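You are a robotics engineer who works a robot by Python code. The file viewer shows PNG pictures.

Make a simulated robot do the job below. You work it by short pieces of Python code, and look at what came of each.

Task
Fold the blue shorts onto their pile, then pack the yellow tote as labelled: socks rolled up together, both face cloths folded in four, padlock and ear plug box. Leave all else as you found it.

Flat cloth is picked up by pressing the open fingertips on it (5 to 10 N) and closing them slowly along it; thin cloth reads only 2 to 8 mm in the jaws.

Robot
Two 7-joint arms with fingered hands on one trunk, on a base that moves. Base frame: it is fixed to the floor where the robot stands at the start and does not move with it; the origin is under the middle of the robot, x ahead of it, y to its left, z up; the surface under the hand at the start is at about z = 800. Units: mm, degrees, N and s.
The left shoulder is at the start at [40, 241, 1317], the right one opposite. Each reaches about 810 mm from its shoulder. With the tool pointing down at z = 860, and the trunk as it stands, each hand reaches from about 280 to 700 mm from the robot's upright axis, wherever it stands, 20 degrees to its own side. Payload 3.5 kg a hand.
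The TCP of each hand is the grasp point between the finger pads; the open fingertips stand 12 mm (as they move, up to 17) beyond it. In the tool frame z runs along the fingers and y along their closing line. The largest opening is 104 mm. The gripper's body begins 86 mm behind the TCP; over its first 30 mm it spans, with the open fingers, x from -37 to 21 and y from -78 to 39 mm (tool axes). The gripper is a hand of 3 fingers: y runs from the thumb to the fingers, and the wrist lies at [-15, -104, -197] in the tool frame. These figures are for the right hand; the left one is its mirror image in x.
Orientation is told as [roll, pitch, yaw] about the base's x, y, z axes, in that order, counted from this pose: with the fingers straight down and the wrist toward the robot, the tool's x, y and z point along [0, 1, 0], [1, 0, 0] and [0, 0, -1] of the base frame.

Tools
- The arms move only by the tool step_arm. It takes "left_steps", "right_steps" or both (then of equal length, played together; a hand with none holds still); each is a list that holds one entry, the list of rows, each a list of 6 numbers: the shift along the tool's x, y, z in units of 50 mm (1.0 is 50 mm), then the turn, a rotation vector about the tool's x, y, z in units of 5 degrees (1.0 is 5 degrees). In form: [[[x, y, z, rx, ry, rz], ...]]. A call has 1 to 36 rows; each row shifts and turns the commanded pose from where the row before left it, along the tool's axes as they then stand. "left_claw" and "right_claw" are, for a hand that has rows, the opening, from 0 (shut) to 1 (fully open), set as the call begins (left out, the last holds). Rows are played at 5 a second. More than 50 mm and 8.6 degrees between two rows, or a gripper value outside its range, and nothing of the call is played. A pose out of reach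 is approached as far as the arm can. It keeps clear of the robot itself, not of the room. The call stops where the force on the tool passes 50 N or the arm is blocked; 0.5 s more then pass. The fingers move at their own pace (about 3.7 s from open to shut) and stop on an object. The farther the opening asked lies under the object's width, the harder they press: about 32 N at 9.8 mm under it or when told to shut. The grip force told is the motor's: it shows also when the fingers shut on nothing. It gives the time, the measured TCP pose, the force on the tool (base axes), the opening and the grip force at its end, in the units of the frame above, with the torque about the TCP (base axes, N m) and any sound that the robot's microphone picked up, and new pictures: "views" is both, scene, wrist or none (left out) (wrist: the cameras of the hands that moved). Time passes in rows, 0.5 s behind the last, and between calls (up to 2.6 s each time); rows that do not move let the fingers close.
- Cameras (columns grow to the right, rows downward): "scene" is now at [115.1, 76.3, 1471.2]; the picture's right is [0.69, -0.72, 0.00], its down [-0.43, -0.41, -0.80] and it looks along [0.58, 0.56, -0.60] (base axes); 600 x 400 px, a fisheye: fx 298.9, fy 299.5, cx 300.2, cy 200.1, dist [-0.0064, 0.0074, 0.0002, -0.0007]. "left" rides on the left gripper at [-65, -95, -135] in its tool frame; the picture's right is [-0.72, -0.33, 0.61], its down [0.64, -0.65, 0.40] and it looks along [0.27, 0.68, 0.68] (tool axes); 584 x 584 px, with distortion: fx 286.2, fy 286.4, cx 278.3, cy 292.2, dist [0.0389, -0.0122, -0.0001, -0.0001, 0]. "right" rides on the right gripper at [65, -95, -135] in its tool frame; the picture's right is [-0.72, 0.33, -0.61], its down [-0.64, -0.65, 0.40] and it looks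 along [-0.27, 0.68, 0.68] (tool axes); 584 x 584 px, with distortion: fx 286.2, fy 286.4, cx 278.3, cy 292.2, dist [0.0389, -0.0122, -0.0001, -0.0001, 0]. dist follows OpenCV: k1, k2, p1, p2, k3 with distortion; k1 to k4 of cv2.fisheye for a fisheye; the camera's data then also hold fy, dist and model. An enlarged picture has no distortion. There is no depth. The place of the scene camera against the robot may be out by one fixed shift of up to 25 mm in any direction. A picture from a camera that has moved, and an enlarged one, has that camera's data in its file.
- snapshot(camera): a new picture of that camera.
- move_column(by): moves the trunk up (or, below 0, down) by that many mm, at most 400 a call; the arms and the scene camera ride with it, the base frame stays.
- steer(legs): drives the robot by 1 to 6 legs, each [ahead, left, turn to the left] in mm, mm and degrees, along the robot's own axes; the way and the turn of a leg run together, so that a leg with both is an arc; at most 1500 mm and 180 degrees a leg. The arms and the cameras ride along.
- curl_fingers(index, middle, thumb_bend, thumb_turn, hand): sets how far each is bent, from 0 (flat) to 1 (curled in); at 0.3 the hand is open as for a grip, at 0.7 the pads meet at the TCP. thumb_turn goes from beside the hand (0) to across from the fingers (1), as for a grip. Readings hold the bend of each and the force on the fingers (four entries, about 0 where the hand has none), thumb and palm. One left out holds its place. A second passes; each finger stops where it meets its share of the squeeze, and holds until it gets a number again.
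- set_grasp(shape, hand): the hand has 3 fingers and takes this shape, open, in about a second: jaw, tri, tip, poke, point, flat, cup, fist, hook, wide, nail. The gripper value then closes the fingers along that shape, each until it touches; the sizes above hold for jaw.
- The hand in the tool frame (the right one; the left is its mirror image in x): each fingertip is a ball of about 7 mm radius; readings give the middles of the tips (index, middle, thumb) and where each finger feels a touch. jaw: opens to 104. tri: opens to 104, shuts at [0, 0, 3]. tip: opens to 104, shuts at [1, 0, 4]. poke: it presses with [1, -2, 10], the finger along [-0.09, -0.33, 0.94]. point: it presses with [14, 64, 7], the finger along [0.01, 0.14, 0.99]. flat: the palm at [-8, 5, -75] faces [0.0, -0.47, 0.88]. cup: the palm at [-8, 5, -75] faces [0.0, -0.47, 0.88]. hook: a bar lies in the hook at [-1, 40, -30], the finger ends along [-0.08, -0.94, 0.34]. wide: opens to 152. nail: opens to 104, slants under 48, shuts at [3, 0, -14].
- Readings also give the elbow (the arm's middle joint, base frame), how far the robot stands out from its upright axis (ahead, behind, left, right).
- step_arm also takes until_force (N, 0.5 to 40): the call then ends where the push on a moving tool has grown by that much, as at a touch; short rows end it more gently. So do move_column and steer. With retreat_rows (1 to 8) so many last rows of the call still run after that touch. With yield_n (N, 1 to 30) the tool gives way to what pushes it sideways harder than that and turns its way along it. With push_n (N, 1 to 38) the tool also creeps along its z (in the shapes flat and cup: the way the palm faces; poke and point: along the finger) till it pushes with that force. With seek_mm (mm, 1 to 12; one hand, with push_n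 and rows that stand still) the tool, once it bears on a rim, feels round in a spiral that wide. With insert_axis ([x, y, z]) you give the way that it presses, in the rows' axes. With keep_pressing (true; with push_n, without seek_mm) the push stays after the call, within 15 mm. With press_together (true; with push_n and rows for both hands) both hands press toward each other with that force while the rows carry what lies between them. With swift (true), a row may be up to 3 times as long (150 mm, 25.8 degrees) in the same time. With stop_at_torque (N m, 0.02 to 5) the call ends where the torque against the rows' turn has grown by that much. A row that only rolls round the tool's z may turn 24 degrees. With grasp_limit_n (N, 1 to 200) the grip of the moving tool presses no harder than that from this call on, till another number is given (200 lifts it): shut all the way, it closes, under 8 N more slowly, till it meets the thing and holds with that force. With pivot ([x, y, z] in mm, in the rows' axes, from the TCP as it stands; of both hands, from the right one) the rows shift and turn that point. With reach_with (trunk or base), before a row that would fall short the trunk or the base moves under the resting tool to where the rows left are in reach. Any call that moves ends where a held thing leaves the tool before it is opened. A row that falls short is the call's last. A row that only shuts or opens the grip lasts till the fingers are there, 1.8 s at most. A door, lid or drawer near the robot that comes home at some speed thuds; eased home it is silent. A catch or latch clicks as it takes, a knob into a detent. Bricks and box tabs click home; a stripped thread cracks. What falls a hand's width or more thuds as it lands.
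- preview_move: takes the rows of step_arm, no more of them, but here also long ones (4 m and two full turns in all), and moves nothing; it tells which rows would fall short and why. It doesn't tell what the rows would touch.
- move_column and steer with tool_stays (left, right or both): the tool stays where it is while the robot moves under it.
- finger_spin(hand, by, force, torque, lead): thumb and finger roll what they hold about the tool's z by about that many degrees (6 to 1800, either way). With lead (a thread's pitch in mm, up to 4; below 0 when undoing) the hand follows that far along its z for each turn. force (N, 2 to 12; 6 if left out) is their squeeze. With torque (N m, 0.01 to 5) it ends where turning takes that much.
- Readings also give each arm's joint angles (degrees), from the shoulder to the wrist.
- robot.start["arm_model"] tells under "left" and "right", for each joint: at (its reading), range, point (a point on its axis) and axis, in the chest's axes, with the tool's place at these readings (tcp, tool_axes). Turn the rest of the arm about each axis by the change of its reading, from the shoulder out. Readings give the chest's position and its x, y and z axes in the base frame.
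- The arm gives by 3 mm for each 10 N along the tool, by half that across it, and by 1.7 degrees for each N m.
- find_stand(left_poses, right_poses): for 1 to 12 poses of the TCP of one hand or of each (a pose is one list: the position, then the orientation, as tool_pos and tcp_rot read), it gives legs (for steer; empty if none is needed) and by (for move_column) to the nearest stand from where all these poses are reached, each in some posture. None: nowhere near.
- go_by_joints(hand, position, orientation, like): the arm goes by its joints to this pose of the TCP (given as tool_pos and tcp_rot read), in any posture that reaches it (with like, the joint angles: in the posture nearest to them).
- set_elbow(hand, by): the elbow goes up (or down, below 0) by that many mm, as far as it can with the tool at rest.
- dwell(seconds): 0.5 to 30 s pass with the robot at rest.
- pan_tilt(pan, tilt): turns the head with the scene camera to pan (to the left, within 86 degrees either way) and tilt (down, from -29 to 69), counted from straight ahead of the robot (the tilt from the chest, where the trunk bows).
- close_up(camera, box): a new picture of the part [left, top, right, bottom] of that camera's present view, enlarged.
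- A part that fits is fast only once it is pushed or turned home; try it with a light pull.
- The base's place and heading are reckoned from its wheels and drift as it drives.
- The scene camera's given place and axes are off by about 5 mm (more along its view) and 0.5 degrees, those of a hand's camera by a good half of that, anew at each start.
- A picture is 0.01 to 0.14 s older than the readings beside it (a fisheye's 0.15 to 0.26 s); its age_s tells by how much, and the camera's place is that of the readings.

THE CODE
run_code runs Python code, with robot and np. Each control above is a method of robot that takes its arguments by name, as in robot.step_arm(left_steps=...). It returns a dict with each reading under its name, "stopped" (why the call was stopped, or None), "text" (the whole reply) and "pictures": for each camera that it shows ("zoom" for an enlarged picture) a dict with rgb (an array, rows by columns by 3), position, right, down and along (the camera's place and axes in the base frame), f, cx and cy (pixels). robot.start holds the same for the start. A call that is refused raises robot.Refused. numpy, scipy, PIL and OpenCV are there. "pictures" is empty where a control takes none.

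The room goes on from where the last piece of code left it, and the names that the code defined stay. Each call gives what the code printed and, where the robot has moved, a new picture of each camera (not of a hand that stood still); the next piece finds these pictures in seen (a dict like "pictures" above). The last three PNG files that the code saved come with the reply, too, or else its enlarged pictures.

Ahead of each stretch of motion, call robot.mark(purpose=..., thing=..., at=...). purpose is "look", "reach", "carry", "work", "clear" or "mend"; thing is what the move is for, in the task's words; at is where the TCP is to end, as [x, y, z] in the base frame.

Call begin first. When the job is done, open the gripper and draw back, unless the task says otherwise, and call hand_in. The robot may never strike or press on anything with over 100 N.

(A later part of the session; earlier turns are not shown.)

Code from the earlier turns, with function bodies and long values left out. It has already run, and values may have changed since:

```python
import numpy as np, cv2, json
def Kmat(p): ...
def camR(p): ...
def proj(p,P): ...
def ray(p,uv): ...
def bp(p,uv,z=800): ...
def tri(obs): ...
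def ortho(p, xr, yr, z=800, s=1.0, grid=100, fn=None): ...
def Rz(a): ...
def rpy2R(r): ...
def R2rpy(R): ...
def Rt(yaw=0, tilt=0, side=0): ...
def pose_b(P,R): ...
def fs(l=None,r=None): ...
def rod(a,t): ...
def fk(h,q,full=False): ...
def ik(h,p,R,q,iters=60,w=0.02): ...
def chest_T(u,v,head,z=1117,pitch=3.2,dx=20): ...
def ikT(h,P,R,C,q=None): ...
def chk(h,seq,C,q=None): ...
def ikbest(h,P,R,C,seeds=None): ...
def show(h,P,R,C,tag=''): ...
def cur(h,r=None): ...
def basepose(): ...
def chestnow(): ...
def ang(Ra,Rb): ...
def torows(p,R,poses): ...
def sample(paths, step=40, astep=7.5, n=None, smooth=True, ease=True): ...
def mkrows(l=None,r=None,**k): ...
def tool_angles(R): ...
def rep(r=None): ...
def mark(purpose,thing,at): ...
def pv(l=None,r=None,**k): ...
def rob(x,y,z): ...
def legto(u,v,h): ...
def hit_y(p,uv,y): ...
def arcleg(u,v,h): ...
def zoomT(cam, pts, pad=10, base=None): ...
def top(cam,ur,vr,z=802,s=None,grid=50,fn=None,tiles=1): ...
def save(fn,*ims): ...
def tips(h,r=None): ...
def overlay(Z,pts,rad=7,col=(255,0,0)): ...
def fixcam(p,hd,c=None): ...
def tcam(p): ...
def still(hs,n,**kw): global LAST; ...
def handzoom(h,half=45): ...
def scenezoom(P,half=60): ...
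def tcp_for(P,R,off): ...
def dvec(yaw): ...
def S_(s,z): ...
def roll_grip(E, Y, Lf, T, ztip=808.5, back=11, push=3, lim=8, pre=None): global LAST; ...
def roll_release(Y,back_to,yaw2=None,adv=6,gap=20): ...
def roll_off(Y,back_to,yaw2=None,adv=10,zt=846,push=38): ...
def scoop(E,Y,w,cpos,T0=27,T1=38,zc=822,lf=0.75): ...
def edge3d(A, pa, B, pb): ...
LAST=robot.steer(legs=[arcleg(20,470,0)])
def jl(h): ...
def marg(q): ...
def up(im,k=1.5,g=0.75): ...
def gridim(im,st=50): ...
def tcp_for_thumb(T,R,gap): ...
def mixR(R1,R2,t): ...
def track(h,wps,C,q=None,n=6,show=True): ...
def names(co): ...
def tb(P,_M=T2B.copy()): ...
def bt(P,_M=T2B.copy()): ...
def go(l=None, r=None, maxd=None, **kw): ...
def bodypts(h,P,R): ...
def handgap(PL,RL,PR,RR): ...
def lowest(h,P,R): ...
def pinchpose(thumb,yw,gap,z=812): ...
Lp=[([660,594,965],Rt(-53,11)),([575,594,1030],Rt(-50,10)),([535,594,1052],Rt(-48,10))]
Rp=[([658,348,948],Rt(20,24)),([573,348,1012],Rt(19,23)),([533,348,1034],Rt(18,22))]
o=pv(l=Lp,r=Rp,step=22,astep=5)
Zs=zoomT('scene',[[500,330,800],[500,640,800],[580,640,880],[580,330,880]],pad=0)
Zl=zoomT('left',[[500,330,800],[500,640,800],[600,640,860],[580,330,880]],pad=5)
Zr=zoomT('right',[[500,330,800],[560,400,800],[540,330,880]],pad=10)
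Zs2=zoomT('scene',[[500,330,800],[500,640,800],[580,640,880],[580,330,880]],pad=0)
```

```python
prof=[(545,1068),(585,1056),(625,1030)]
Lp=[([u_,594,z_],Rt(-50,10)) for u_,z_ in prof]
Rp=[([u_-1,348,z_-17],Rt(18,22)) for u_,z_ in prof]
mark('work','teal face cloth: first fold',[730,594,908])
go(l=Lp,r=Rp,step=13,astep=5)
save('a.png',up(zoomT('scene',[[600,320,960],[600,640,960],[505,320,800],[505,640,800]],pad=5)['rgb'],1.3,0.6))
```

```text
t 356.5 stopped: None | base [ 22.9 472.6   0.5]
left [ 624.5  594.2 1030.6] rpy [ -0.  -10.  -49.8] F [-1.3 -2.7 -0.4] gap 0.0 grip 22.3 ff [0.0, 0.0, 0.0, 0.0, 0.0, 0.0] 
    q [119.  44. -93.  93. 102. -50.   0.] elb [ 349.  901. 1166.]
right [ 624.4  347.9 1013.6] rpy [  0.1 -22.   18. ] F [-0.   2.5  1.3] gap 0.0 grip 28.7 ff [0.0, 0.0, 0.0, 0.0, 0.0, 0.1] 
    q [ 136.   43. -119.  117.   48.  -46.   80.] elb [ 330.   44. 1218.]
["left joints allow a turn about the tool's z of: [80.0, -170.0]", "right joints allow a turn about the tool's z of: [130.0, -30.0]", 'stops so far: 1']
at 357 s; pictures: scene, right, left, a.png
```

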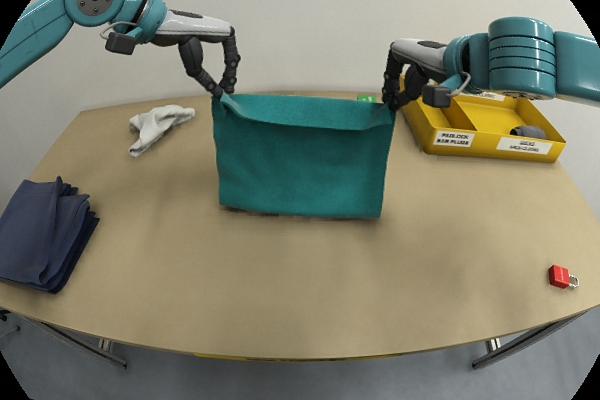

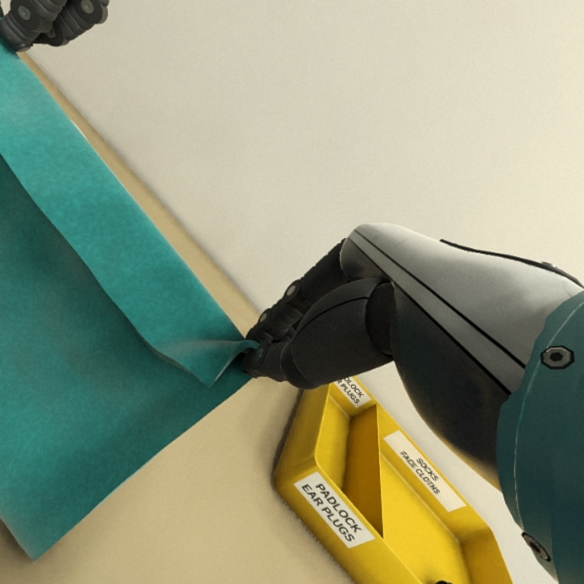

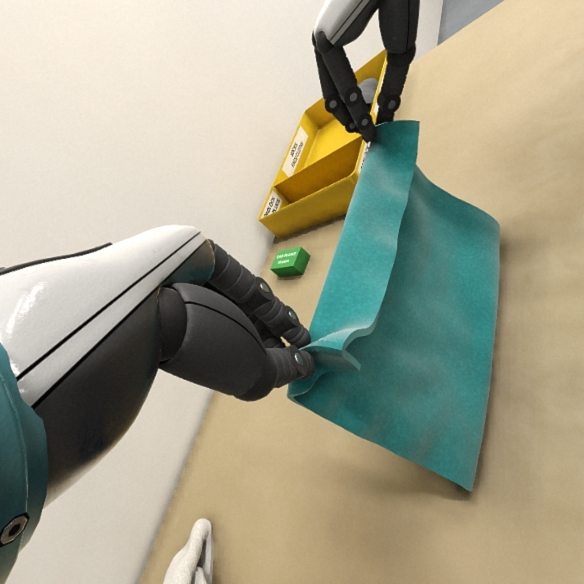

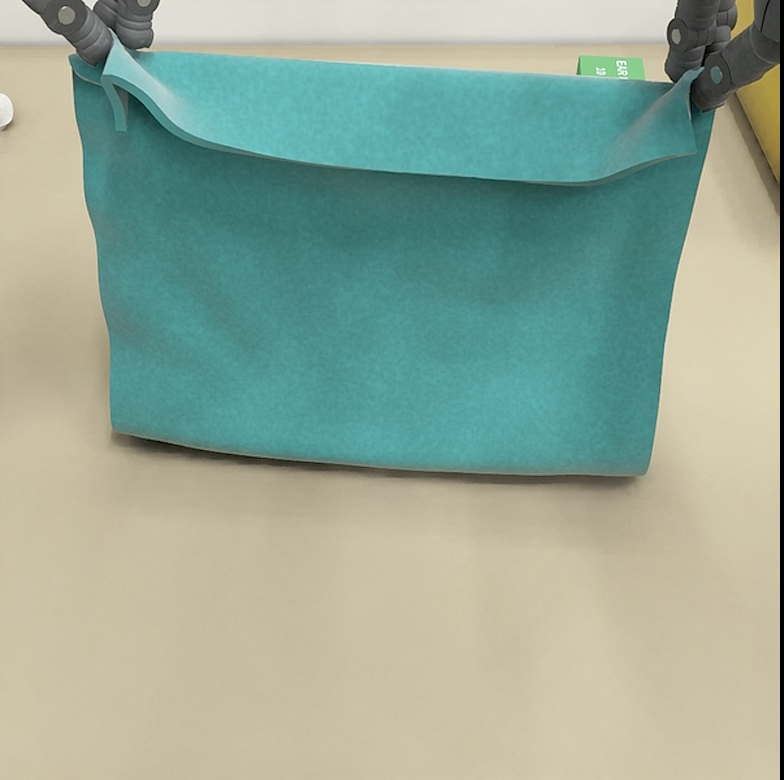

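```python
zr=tcam(robot.close_up(camera='right',box=[0,470,114,584])['pictures']['zoom'])
zl=tcam(robot.close_up(camera='left',box=[410,420,520,530])['pictures']['zoom'])
zl2=tcam(robot.close_up(camera='left',box=[440,170,550,280])['pictures']['zoom'])
save('a.png',gridim(up(zr['rgb'],1,0.6)),gridim(up(zl['rgb'],1,0.6)),gridim(up(zl2['rgb'],1,0.6)))
Za=zoomT('scene',[[550,590,800],[600,650,850],[550,650,800]],pad=0); Zb=zoomT('scene',[[540,320,800],[590,380,850],[540,380,800]],pad=0)
save('b.png',gridim(up(Za['rgb'],1,0.6)),gridim(up(Zb['rgb'],1,0.6)))
```

```text
at 360 s; pictures: a.png, b.png
```

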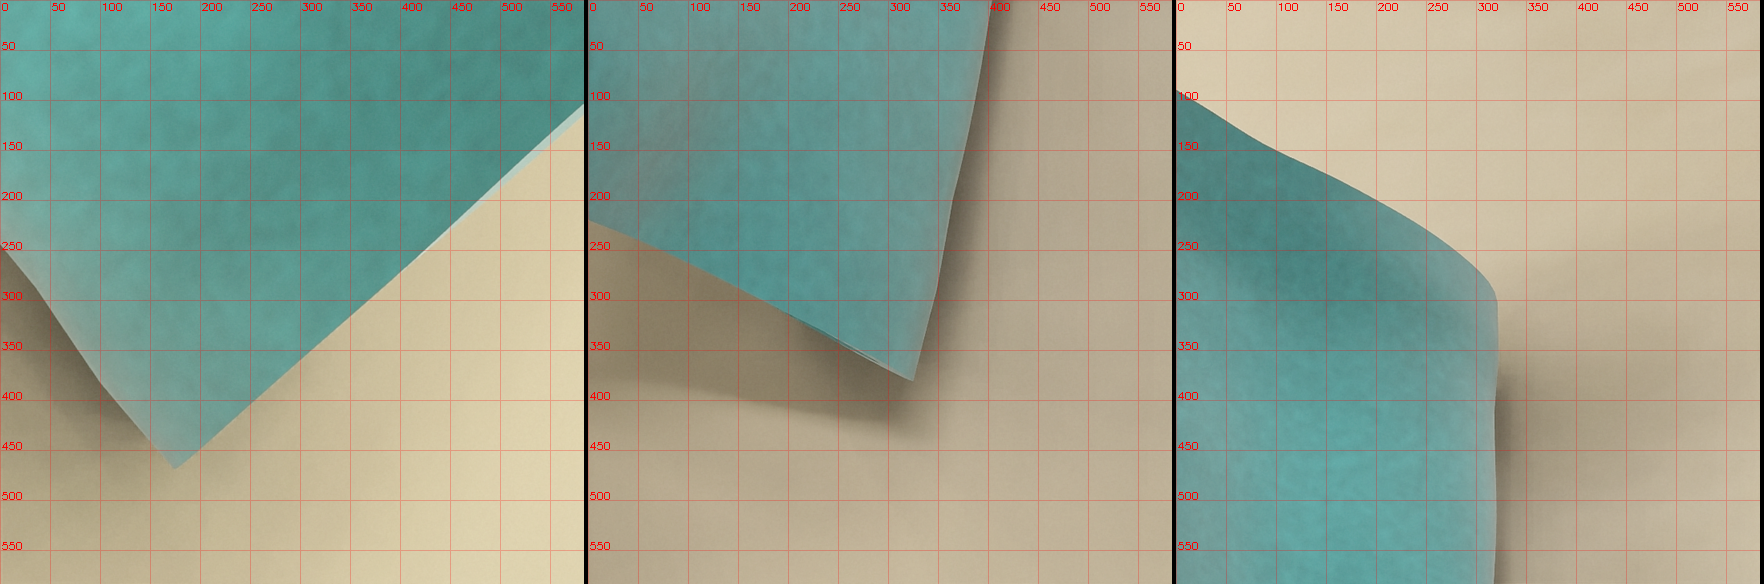

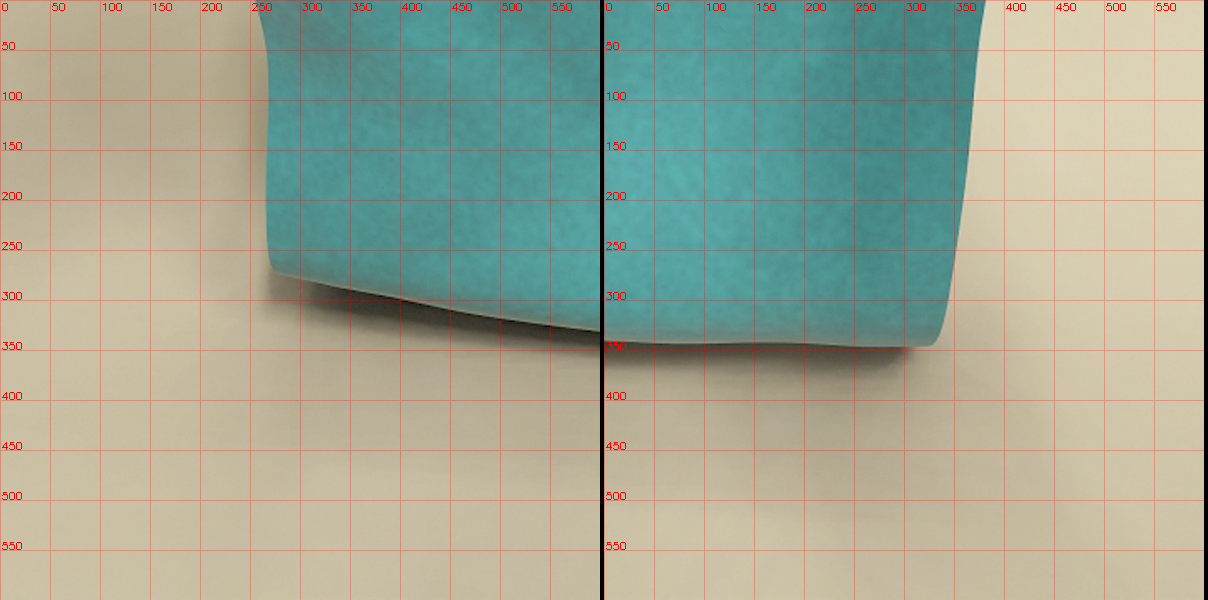

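```python
prof=[(585,1066),(525,1088)]
Lp=[([u_,594,z_],Rt(-50,10)) for u_,z_ in prof]
Rp=[([u_-1,348,z_-15],Rt(18,22)) for u_,z_ in prof]
mark('mend','teal face cloth: tucked edge',Lp[-1][0])
go(l=Lp,r=Rp,step=16,astep=5)
```

```text
t 362.8 stopped: None | base [ 23.  472.6   0.4]
left [ 525.5  594.2 1087. ] rpy [  0.1 -10.1 -49.8] F [-0.2 -3.2 -0.3] gap 0.0 grip 22.2 ff [0.0, 0.0, 0.0, 0.1, 0.0, 0.1] 
    q [131.  53. -92. 114. 102. -56.  15.] elb [ 300.  937. 1195.]
right [ 523.6  348.1 1072.5] rpy [  0.1 -22.1  18. ] F [0.2 2.4 0.8] gap 0.0 grip 28.3 ff [0.0, 0.1, 0.1, 0.0, 0.1, 0.0] 
    q [ 149.   50. -113.  136.   61.  -58.   82.] elb [ 278.   17. 1246.]
["left joints allow a turn about the tool's z of: [160.0, -190.0]", "right joints allow a turn about the tool's z of: [140.0, -230.0]", 'stops so far: 1']
at 363 s; pictures: scene, right, left
```

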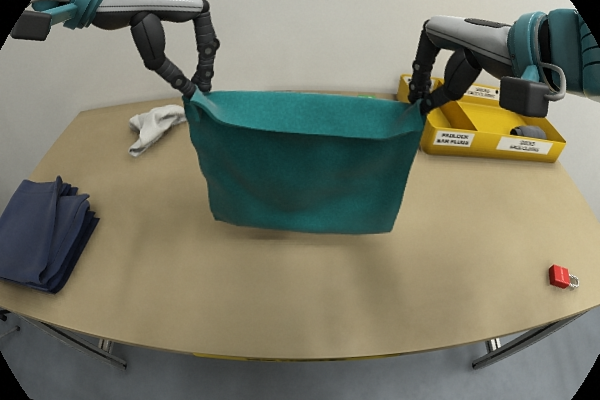

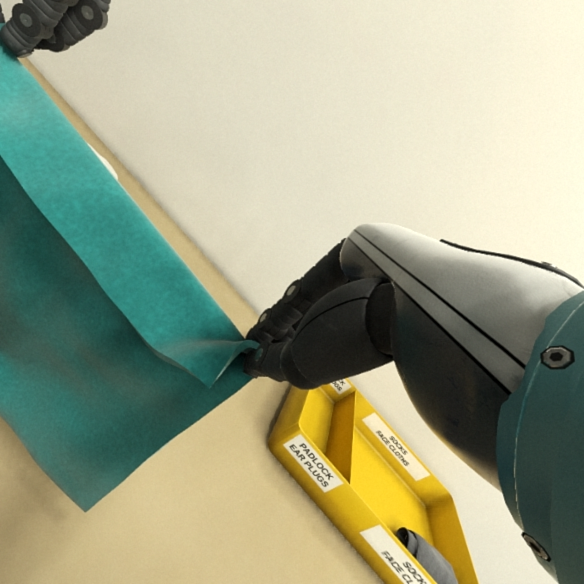

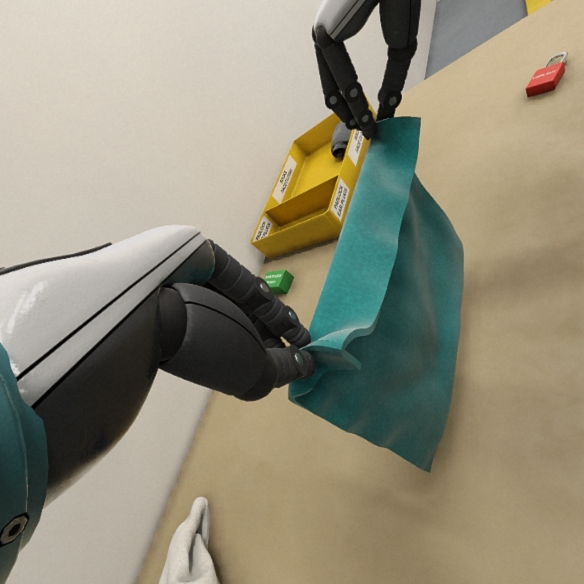

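```python
Zs=zoomT('scene',[[500,330,820],[500,640,820],[540,640,940],[540,330,940]],pad=0)
Zl=zoomT('left',[[490,330,820],[490,640,820],[560,640,900],[540,330,950]],pad=5)
Zr=zoomT('right',[[490,330,820],[540,420,820],[530,330,950]],pad=10)
save('a.png',gridim(up(Zs['rgb'],1,0.6)),gridim(up(Zl['rgb'],1,0.6)),gridim(up(Zr['rgb'],1,0.6)))
```

```text
at 365 s; pictures: a.png
```

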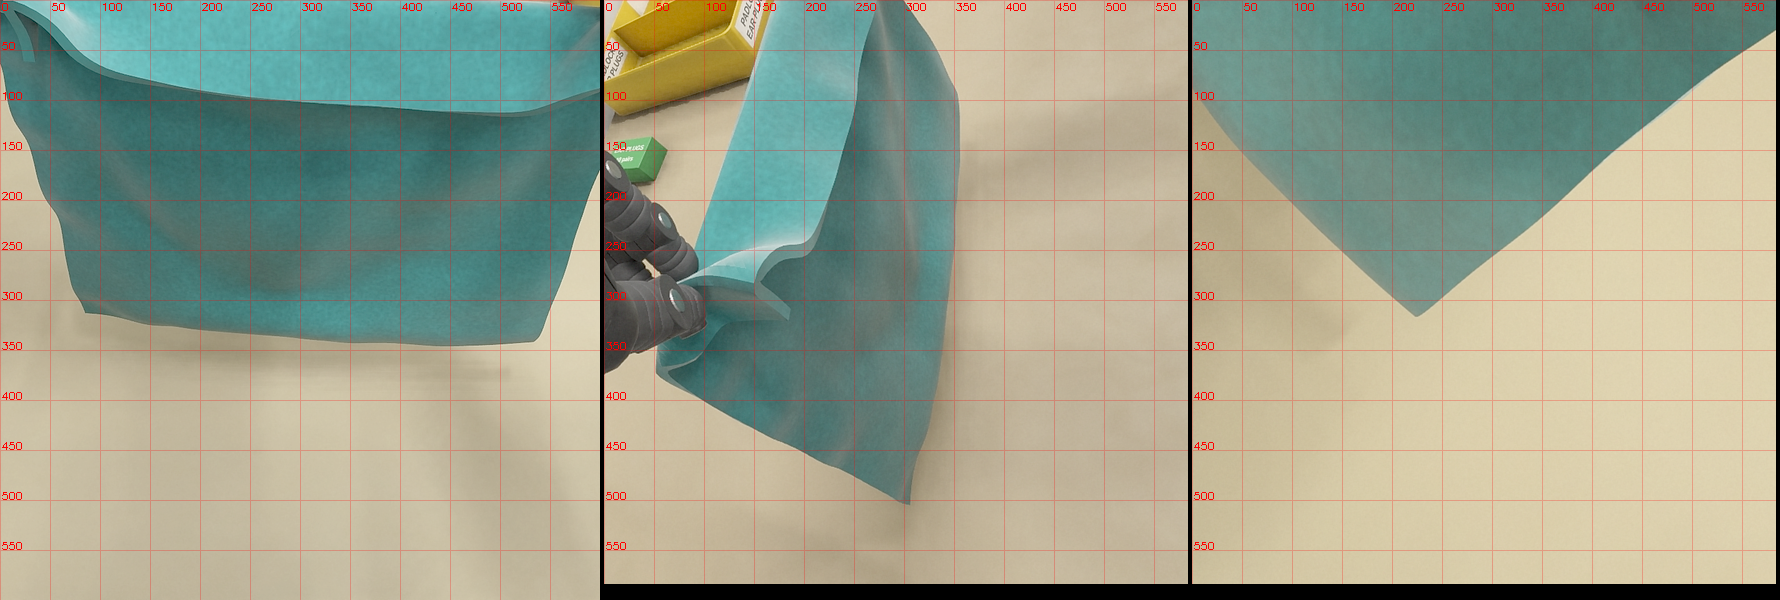

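```python
mark('look','floor behind the robot',cur('left')[0])
o=robot.pan_tilt(pan=-86,tilt=58); LAST=o
S=tcam(o['pictures']['scene'])
im=S['rgb'].copy()
for u_ in (-600,-450,-220):
    for v_ in range(-200,1200,50):
        x,y=proj(S,[u_,v_,0])[0]
        if 0<=x<600 and 0<=y<400: cv2.circle(im,(int(x),int(y)),2,(255,0,0) if u_==-450 else (0,0,255),-1)
save('a.png',cv2.resize(im,None,fx=2,fy=2))
print(o['stands out'])
```

```text
[540.0, 240.0, 530.0, 530.0]
at 367 s; pictures: scene, a.png
```

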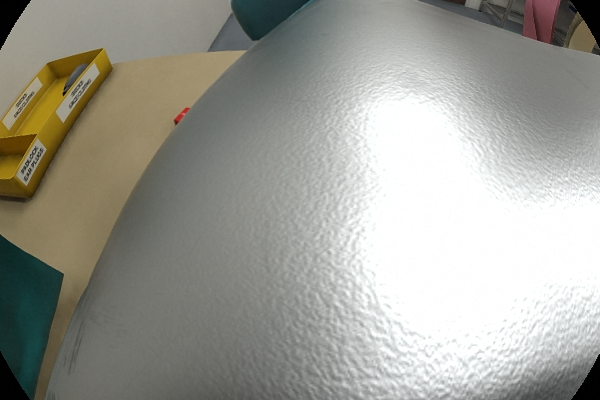

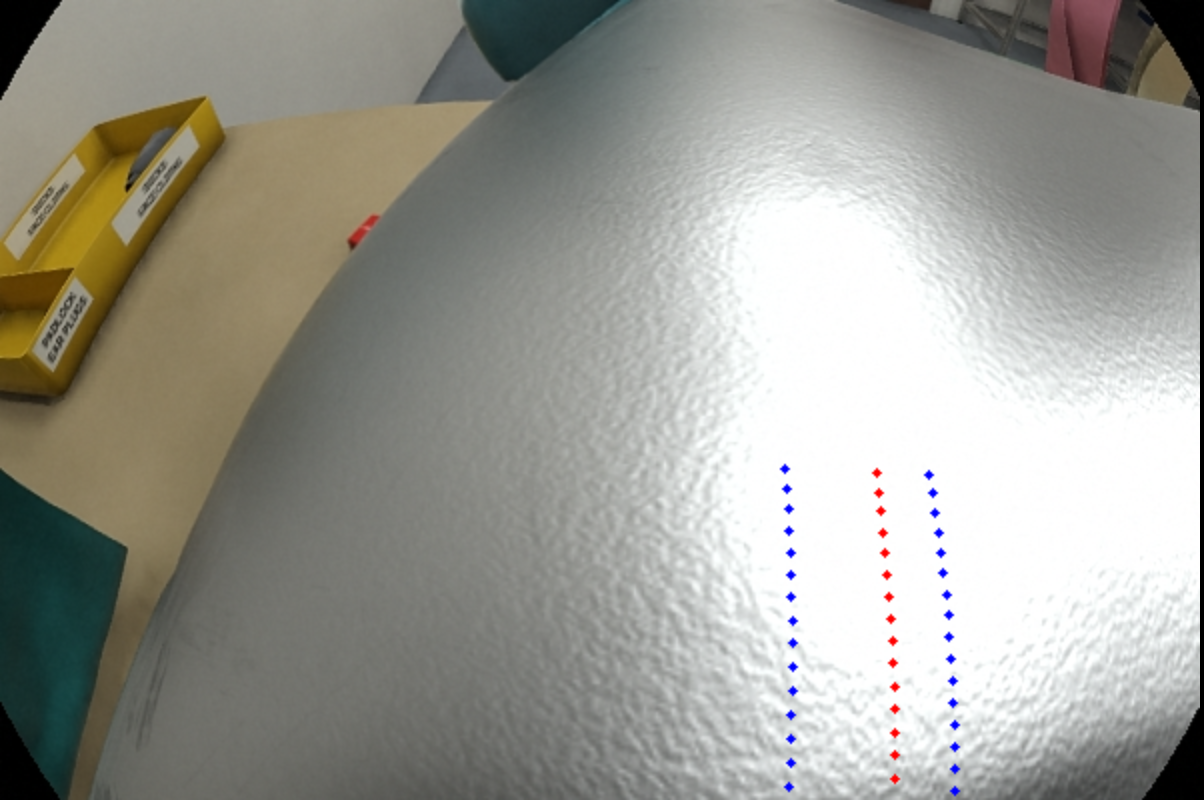

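```python
o=robot.pan_tilt(pan=-86,tilt=22); LAST=o
S=tcam(o['pictures']['scene'])
im=S['rgb'].copy()
for u_ in (-900,-600,-450,-220):
    for v_ in range(-2000,1200,100):
        x,y=proj(S,[u_,v_,0])[0]
        if 0<=x<600 and 0<=y<400: cv2.circle(im,(int(x),int(y)),2,(255,0,0) if u_==-450 else (0,0,255),-1)
save('a.png',cv2.resize(im,None,fx=2,fy=2))
print(S['position'])
```

```text
[ 151.   357.4 1272.3]
at 368 s; pictures: scene, a.png
```

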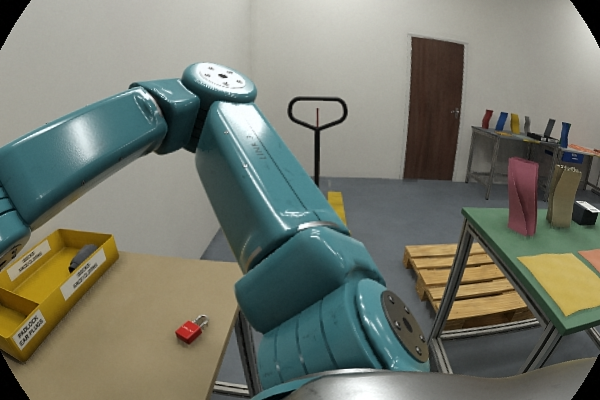

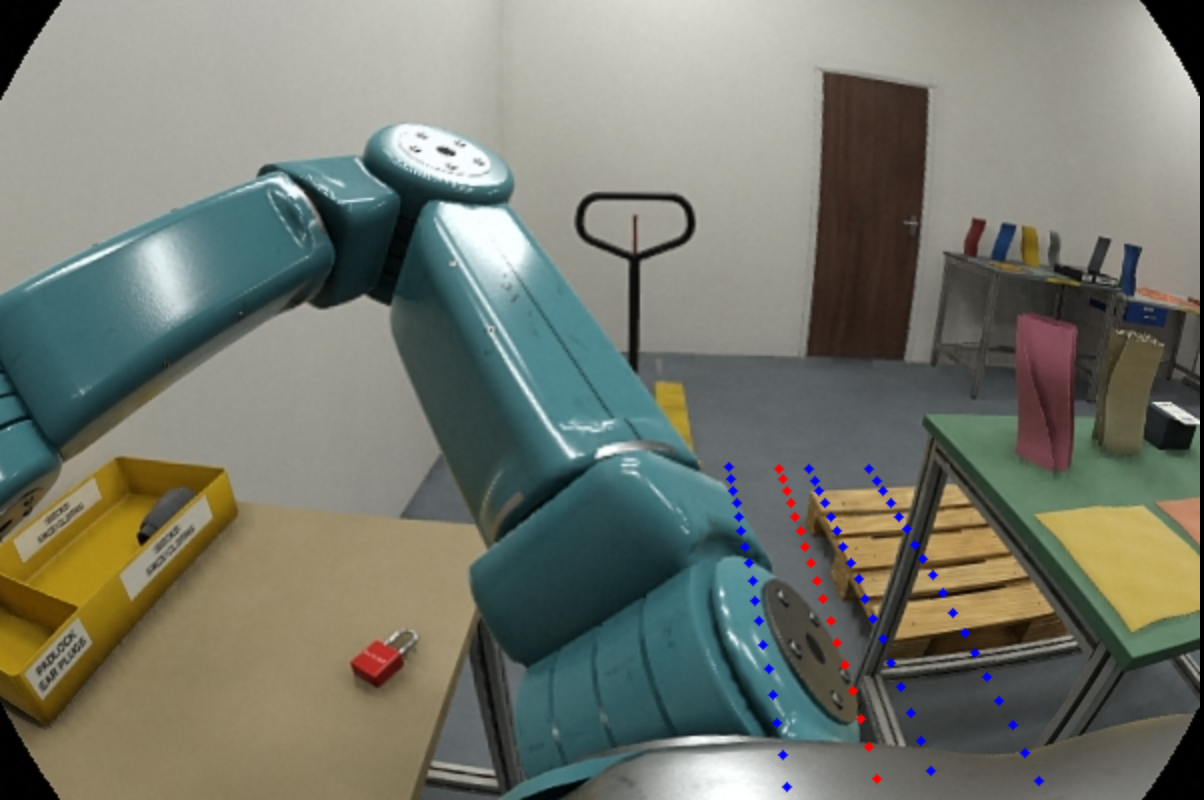

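```python
leg=bp(S,(433,337),110)[0]; print('leg foot rail',leg)
for z in (750,800,850,900): print(z,bp(S,(462,209),z),bp(S,(563,331),z))
o=robot.pan_tilt(pan=86,tilt=22); LAST=o
S2=tcam(o['pictures']['scene'])
im=S2['rgb'].copy()
for u_ in (-900,-600,-450,-220):
    for v_ in range(0,3000,100):
        x,y=proj(S2,[u_,v_,0])[0]
        if 0<=x<600 and 0<=y<400: cv2.circle(im,(int(x),int(y)),2,(255,0,0) if u_==-450 else (0,0,255),-1)
save('a.png',cv2.resize(im,None,fx=2,fy=2))
```

```text
leg foot rail [-450.7 -665.1  110. ]
750 [[-513.6 -868.8  750. ]] [[-516.4  -54.3  750. ]]
800 [[-450.  -751.4  800. ]] [[-452.5  -14.9  800. ]]
850 [[-386.4 -634.1  850. ]] [[-388.6   24.5  850. ]]
900 [[-322.8 -516.7  900. ]] [[-324.7   63.9  900. ]]
at 372 s; pictures: scene, a.png
```

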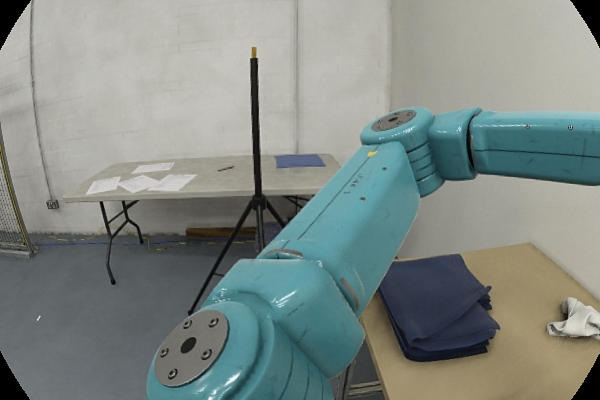

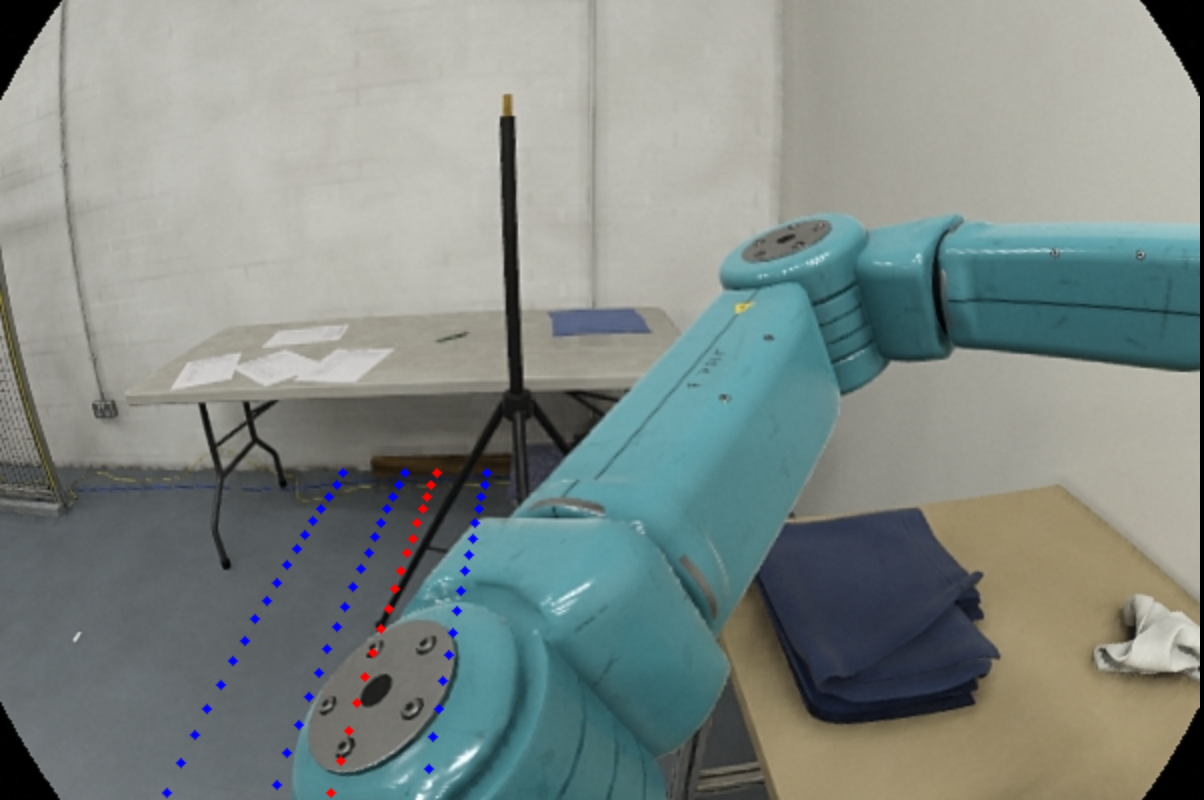

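```python
LAST=robot.pan_tilt(pan=0,tilt=48)
mark('mend','teal face cloth: draw it over the table edge',[288,594,885])
LAST=robot.steer(legs=[arcleg(-205,473,0)]); rep()
if not LAST['stopped']:
    pl,Rl=cur('left'); pr,Rr=cur('right')
    Lp=[(pl+[-8,0,-202],Rt(-52,10))]; Rp=[([pl[0]-9,pl[1]-246,pl[2]-217],Rt(20,22))]
    o=pv(l=Lp,r=Rp,step=25)
    if 'short' not in o['text']: go(l=Lp,r=Rp,step=25)
```

```text
t 376.2 stopped: None | base [-202.   475.1   -0.5]
left [ 299.3  590.3 1087.5] rpy [  0.1 -10.1 -50.4] F [-0.1 -3.2 -0.6] gap 0.0 grip 22.1 ff [0.0, 0.0, 0.0, 0.1, 0.0, 0.0] 
    q [131.  53. -92. 114. 102. -56.  16.] elb [  80.  935. 1195.]
right [ 294.8  344.6 1072.9] rpy [  0.1 -22.1  17.4] F [-0.1  2.5  0.6] gap 0.0 grip 27.9 ff [0.1, 0.1, 0.0, 0.1, 0.0, 0.1] 
    q [ 149.   50. -113.  136.   61.  -58.   82.] elb [  46.   17. 1247.]
['stops so far: 1']
10 rows: every row is in reach
left fingertips at the last pose, as now bent (base frame): [[41.0, 648.0, 882.0], [48.0, 664.0, 882.0], [31.0, 661.0, 881.0]]
right fingertips at the last pose, as now bent (base frame): [[134.0, 437.0, 868.0], [145.0, 426.0, 867.0], [128.0, 424.0, 863.0]]
t 378.9 stopped: None | base [-202.5  475.1   -0.5]
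left [291.1 590.2 886. ] rpy [ -0.3  -9.9 -51.9] F [-0.4 -2.9 -0.2] gap 0.0 grip 21.9 ff [0.0, 0.0, 0.0, 0.1, 0.0, 0.0] 
    q [ 108.   56. -105.  123.   68.  -36.   26.] elb [  86.  949. 1113.]
right [290.  344.6 870.7] rpy [  0.2 -22.2  20. ] F [-0.3  2.2  1.6] gap 0.0 grip 27.4 ff [0.2, 0.1, 0.0, 0.1, 0.0, 0.0] 
    q [ 115.   49. -126.  138.    9.  -61.  102.] elb [ 104.   19. 1131.]
["left joints allow a turn about the tool's z of: [10.0, -140.0]", "right joints allow a turn about the tool's z of: [90.0, -50.0]", 'stops so far: 1']
at 379 s; pictures: scene, right, left
```

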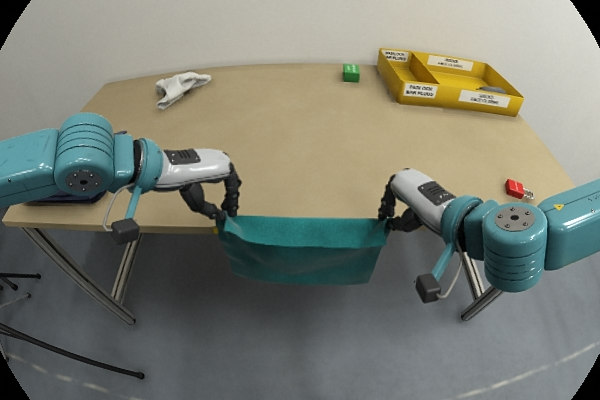

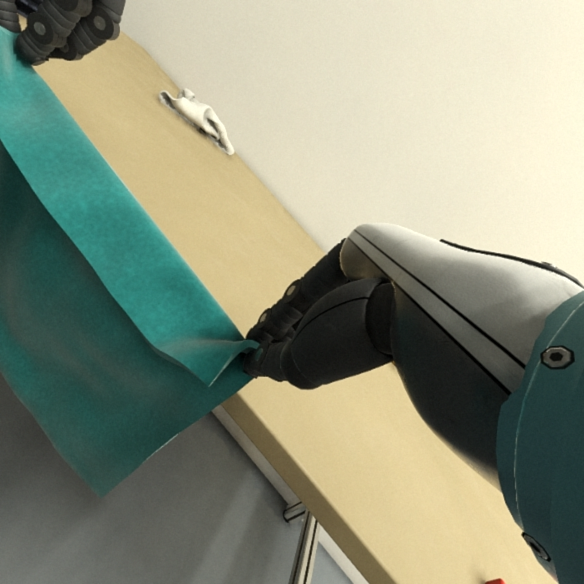

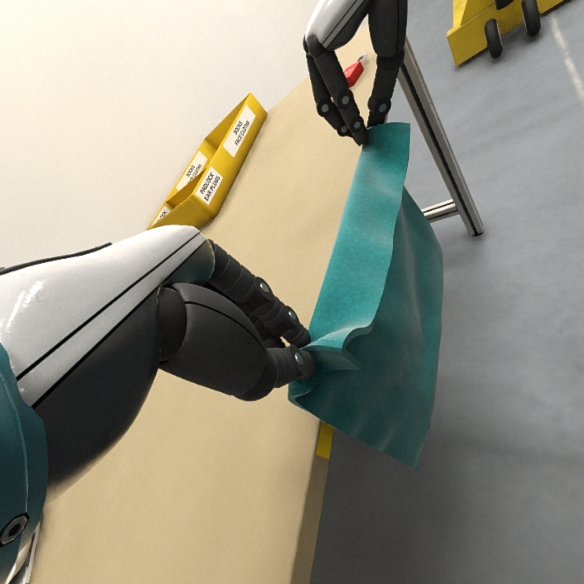

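```python
mark('work','teal face cloth: first fold',[690,594,905])
LAST=robot.steer(legs=[arcleg(40,473,0)]); rep()
if not LAST['stopped']:
    pl,Rl=cur('left'); pr,Rr=cur('right'); vm=(pl[1]+pr[1])/2
    Lp=[([600,vm+123,890],Rt(-55,8)),([675,vm+123,908],Rt(-58,8))]; Rp=[([599,vm-123,875],Rt(20,20)),([674,vm-123,893],Rt(20,20))]
    go(l=Lp,r=Rp,step=25)
    save('a.png',top('scene',(420,740),(290,660),z=805,s=2.6,grid=25))
```

```text
t 381.1 stopped: None | base [ 38.8 474.4  -0.1]
left [536.  593.3 885.2] rpy [ -0.3  -9.8 -51.3] F [ 0.1 -2.9 -0.2] gap 0.0 grip 22.3 ff [0.0, 0.0, 0.0, 0.0, 0.1, 0.0] 
    q [ 108.   56. -105.  123.   68.  -36.   26.] elb [ 328.  950. 1112.]
right [537.7 348.3 870.4] rpy [  0.2 -22.1  20.5] F [-0.1  2.2  1.1] gap 0.0 grip 27.4 ff [0.1, 0.1, 0.0, 0.0, 0.0, 0.1] 
    q [ 115.   49. -126.  138.    9.  -61.  102.] elb [ 355.   21. 1131.]
['stops so far: 1']
t 383.2 stopped: None | base [ 39.3 474.4  -0.1]
left [675.4 592.8 908. ] rpy [ -0.   -7.9 -58.1] F [-0.6 -2.8 -0.6] gap 0.0 grip 22.4 ff [0.1, 0.1, 0.1, 0.1, 0.1, 0.0] 
    q [106.  38. -97.  81. 109. -43. -24.] elb [ 395.  878. 1109.]
right [674.1 348.4 892.6] rpy [  0.  -19.9  20.2] F [0.2 2.2 0.4] gap 0.0 grip 27.9 ff [0.1, 0.0, 0.0, 0.0, 0.0, 0.1] 
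    q [ 121.   38. -125.  108.   28.  -38.   92.] elb [ 387.   65. 1163.]
["left joints allow a turn about the tool's z of: [60.0, -170.0]", "right joints allow a turn about the tool's z of: [140.0, -360.0]", 'stops so far: 1']
at 384 s; pictures: scene, right, left, a.png
```

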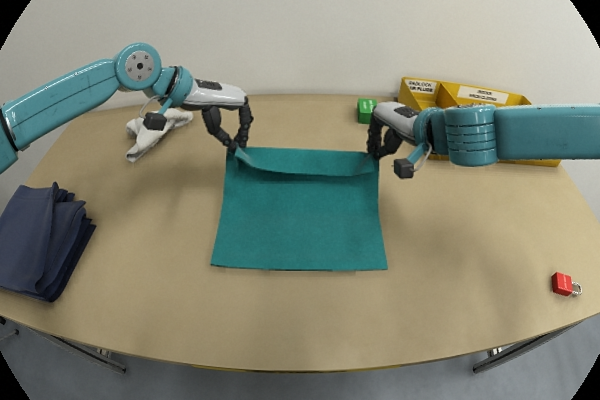

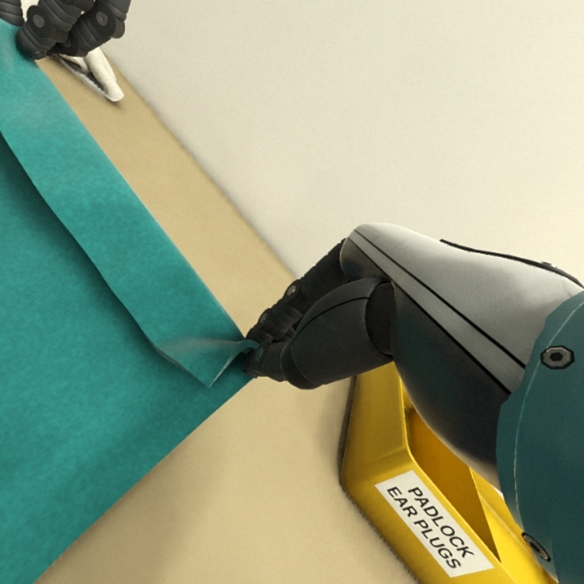

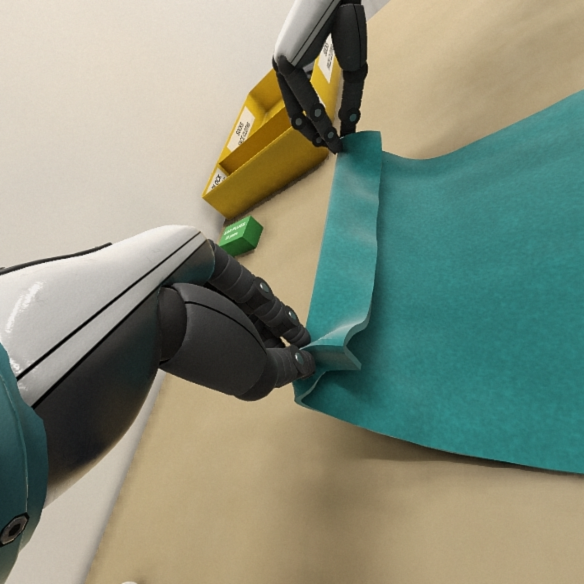

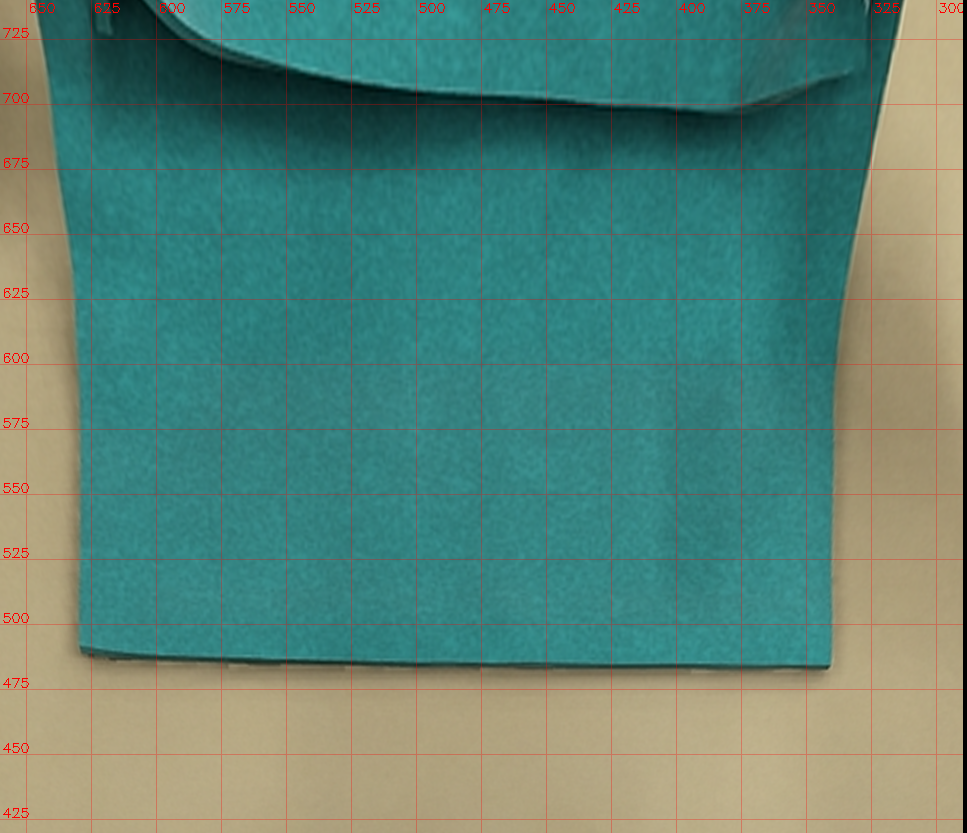

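```python
Lp=[([630,592,906],Rt(-60,8)),([580,590,884],Rt(-63,8)),([538,589,848],Rt(-65,10)),([523,589,835],Rt(-66,10))]
Rp=[([630,347,893],Rt(23,22)),([582,345,875],Rt(28,26)),([542,344,845],Rt(33,30)),([528,344,833],Rt(35,32))]
o=pv(l=Lp,r=Rp,step=16,astep=5)
if 'short' not in o['text']:
    mark('work','teal face cloth: first fold',Lp[-1][0])
    go(l=Lp,r=Rp,step=16,astep=5)
    save('a.png',top('scene',(440,700),(290,660),z=810,s=2.8,grid=25))
    save('b.png',up(handzoom('left',75),1.2,0.7),up(handzoom('right',75),1.2,0.7))
```

```text
13 rows: every row is in reach
left fingertips at the last pose, as now bent (base frame): [[253.0, 737.0, 832.0], [263.0, 751.0, 832.0], [246.0, 752.0, 830.0]]
right fingertips at the last pose, as now bent (base frame): [[351.0, 529.0, 832.0], [365.0, 521.0, 831.0], [349.0, 516.0, 824.0]]
t 386.6 stopped: None | base [ 39.3 474.4  -0.1]
left [523.2 589.2 835.5] rpy [  0.1 -10.3 -65.6] F [ 1.1 -2.3  1.5] gap 0.0 grip 22.0 ff [0.1, 0.0, 0.0, 0.0, 0.0, 0.0] 
    q [ 101.   55. -106.  117.   85.  -28.   -6.] elb [ 333.  947. 1087.]
right [528.4 344.3 833.8] rpy [ -0.1 -31.8  34.7] F [0.7 1.  1.8] gap 0.0 grip 28.1 ff [0.0, 0.0, 0.0, 0.0, 0.1, 0.1] 
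    q [  98.   61. -123.  133.  -23.  -42.  103.] elb [ 309.  -18. 1072.]
["left joints allow a turn about the tool's z of: [0.0, 0.0]", "right joints allow a turn about the tool's z of: [110.0, -300.0]", 'stops so far: 1']
at 387 s; pictures: scene, right, left, a.png, b.png
```

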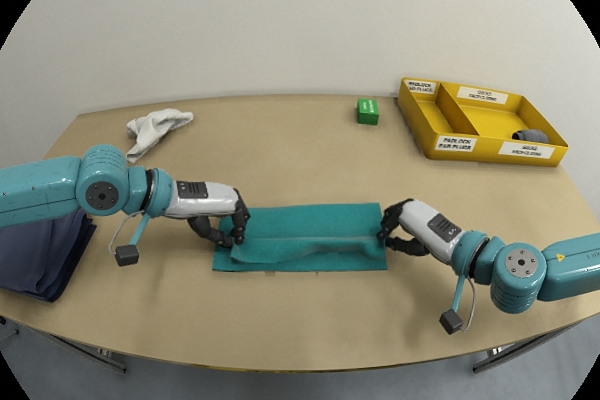

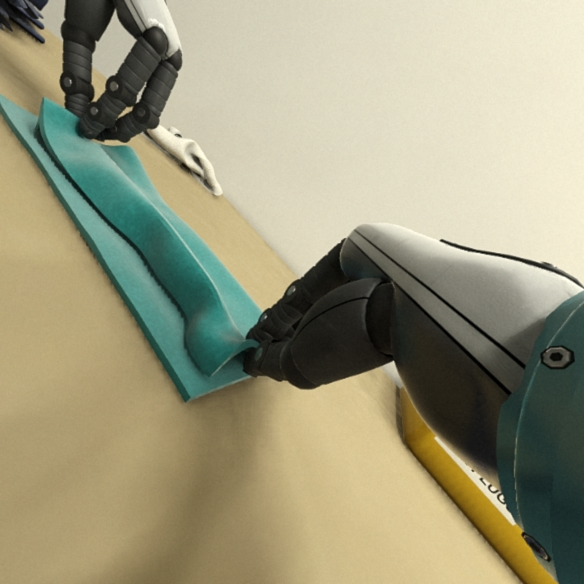

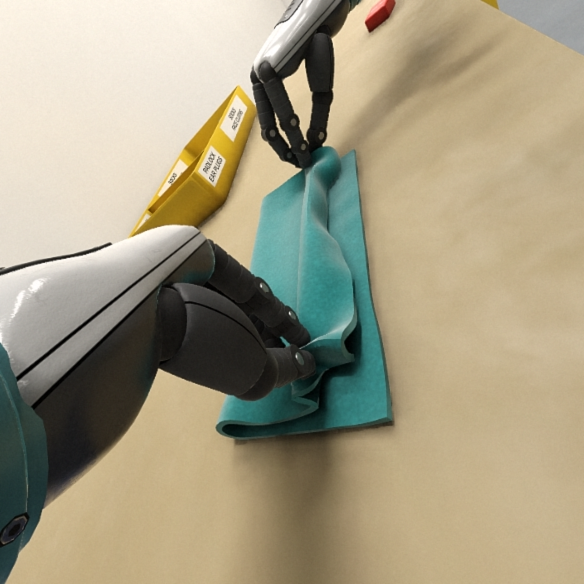

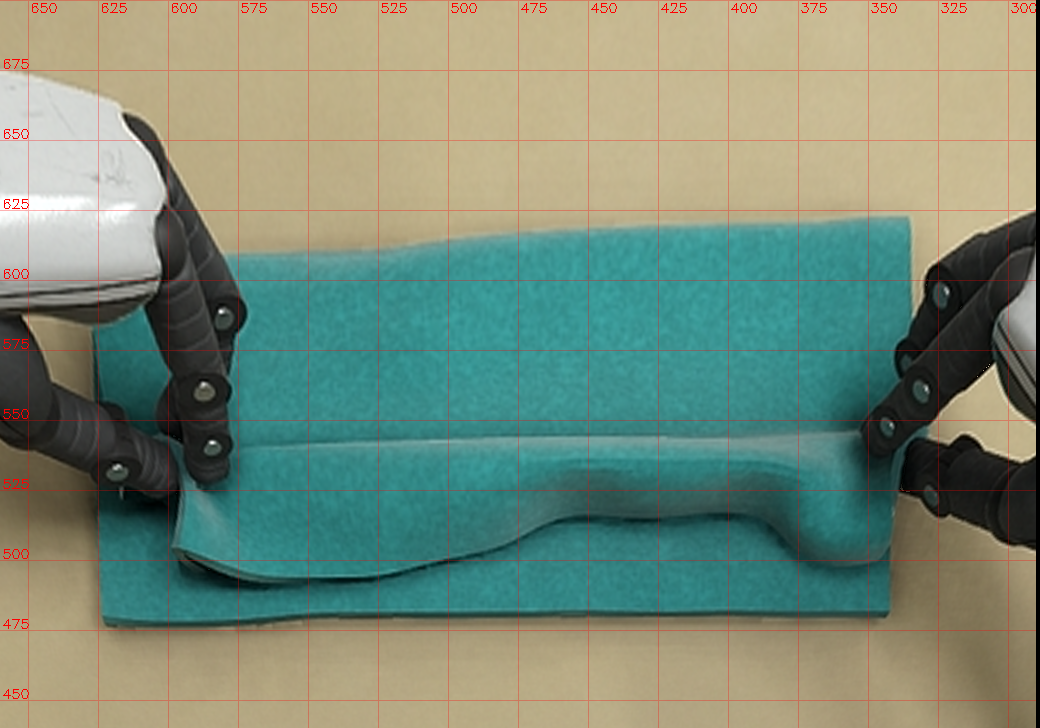

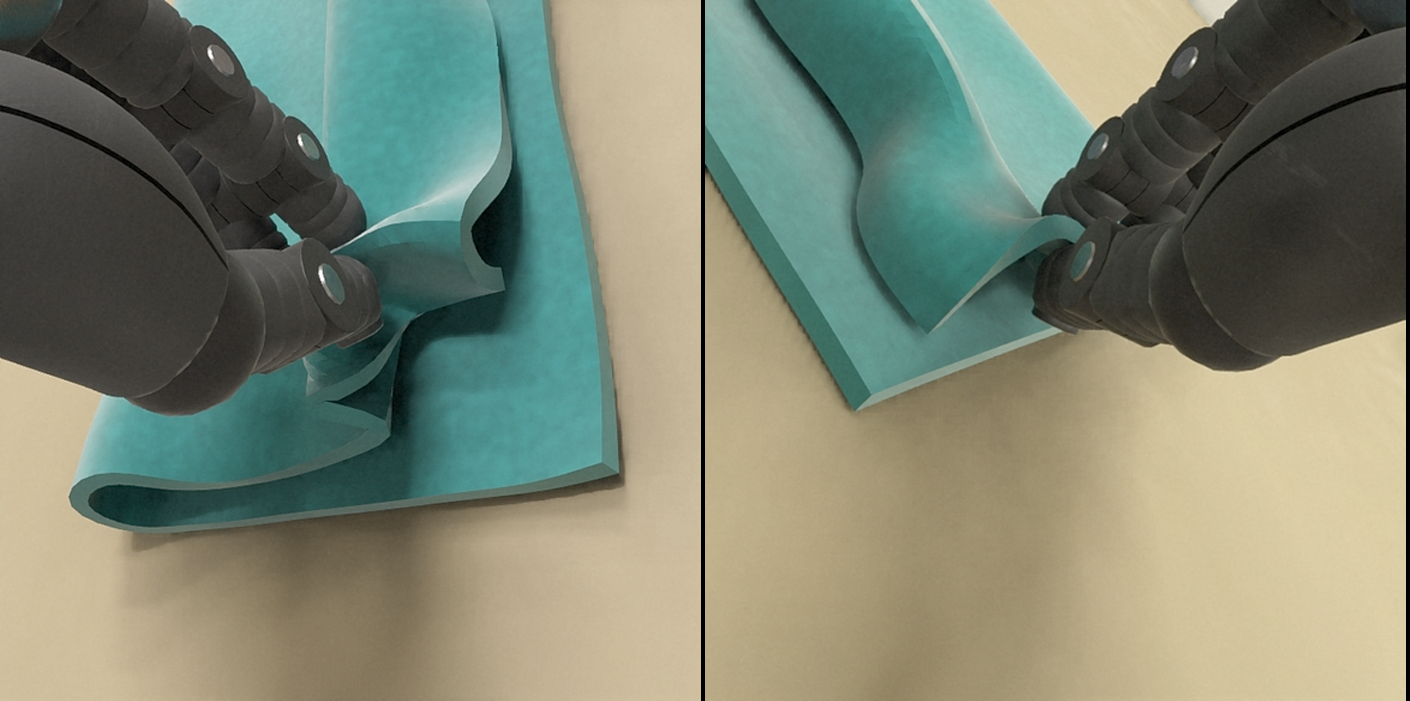

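```python
Lp=[([524,588,864],Rt(-66,6))]; Rp=[([531,346,863],Rt(33,28))]
mark('work','teal face cloth: first fold',Lp[-1][0])
go(l=Lp,r=Rp,step=9,astep=3)
save('a.png',top('scene',(440,700),(290,660),z=810,s=2.8,grid=25))
save('b.png',up(handzoom('left',85),1.2,0.7),up(handzoom('right',85),1.2,0.7))
```

```text
t 388.7 stopped: None | base [ 39.3 474.4  -0.1]
left [523.9 587.9 863.7] rpy [ -0.1  -6.  -66.2] F [-0.5 -1.6 -0.6] gap 0.0 grip 22.3 ff [0.0, 0.0, 0.1, 0.1, 0.1, 0.0] 
    q [ 107.   53. -106.  117.   90.  -35.   -4.] elb [ 342.  939. 1109.]
right [530.6 345.9 862.7] rpy [  0.3 -28.2  33.1] F [0.2 0.5 1.1] gap 0.0 grip 28.3 ff [0.0, 0.1, 0.0, 0.0, 0.0, 0.2] 
    q [ 107.   60. -124.  136.   -7.  -43.   96.] elb [ 315.  -15. 1100.]
["left joints allow a turn about the tool's z of: [180.0, -150.0]", "right joints allow a turn about the tool's z of: [100.0, -310.0]", 'stops so far: 1']
at 390 s; pictures: scene, right, left, a.png, b.png
```

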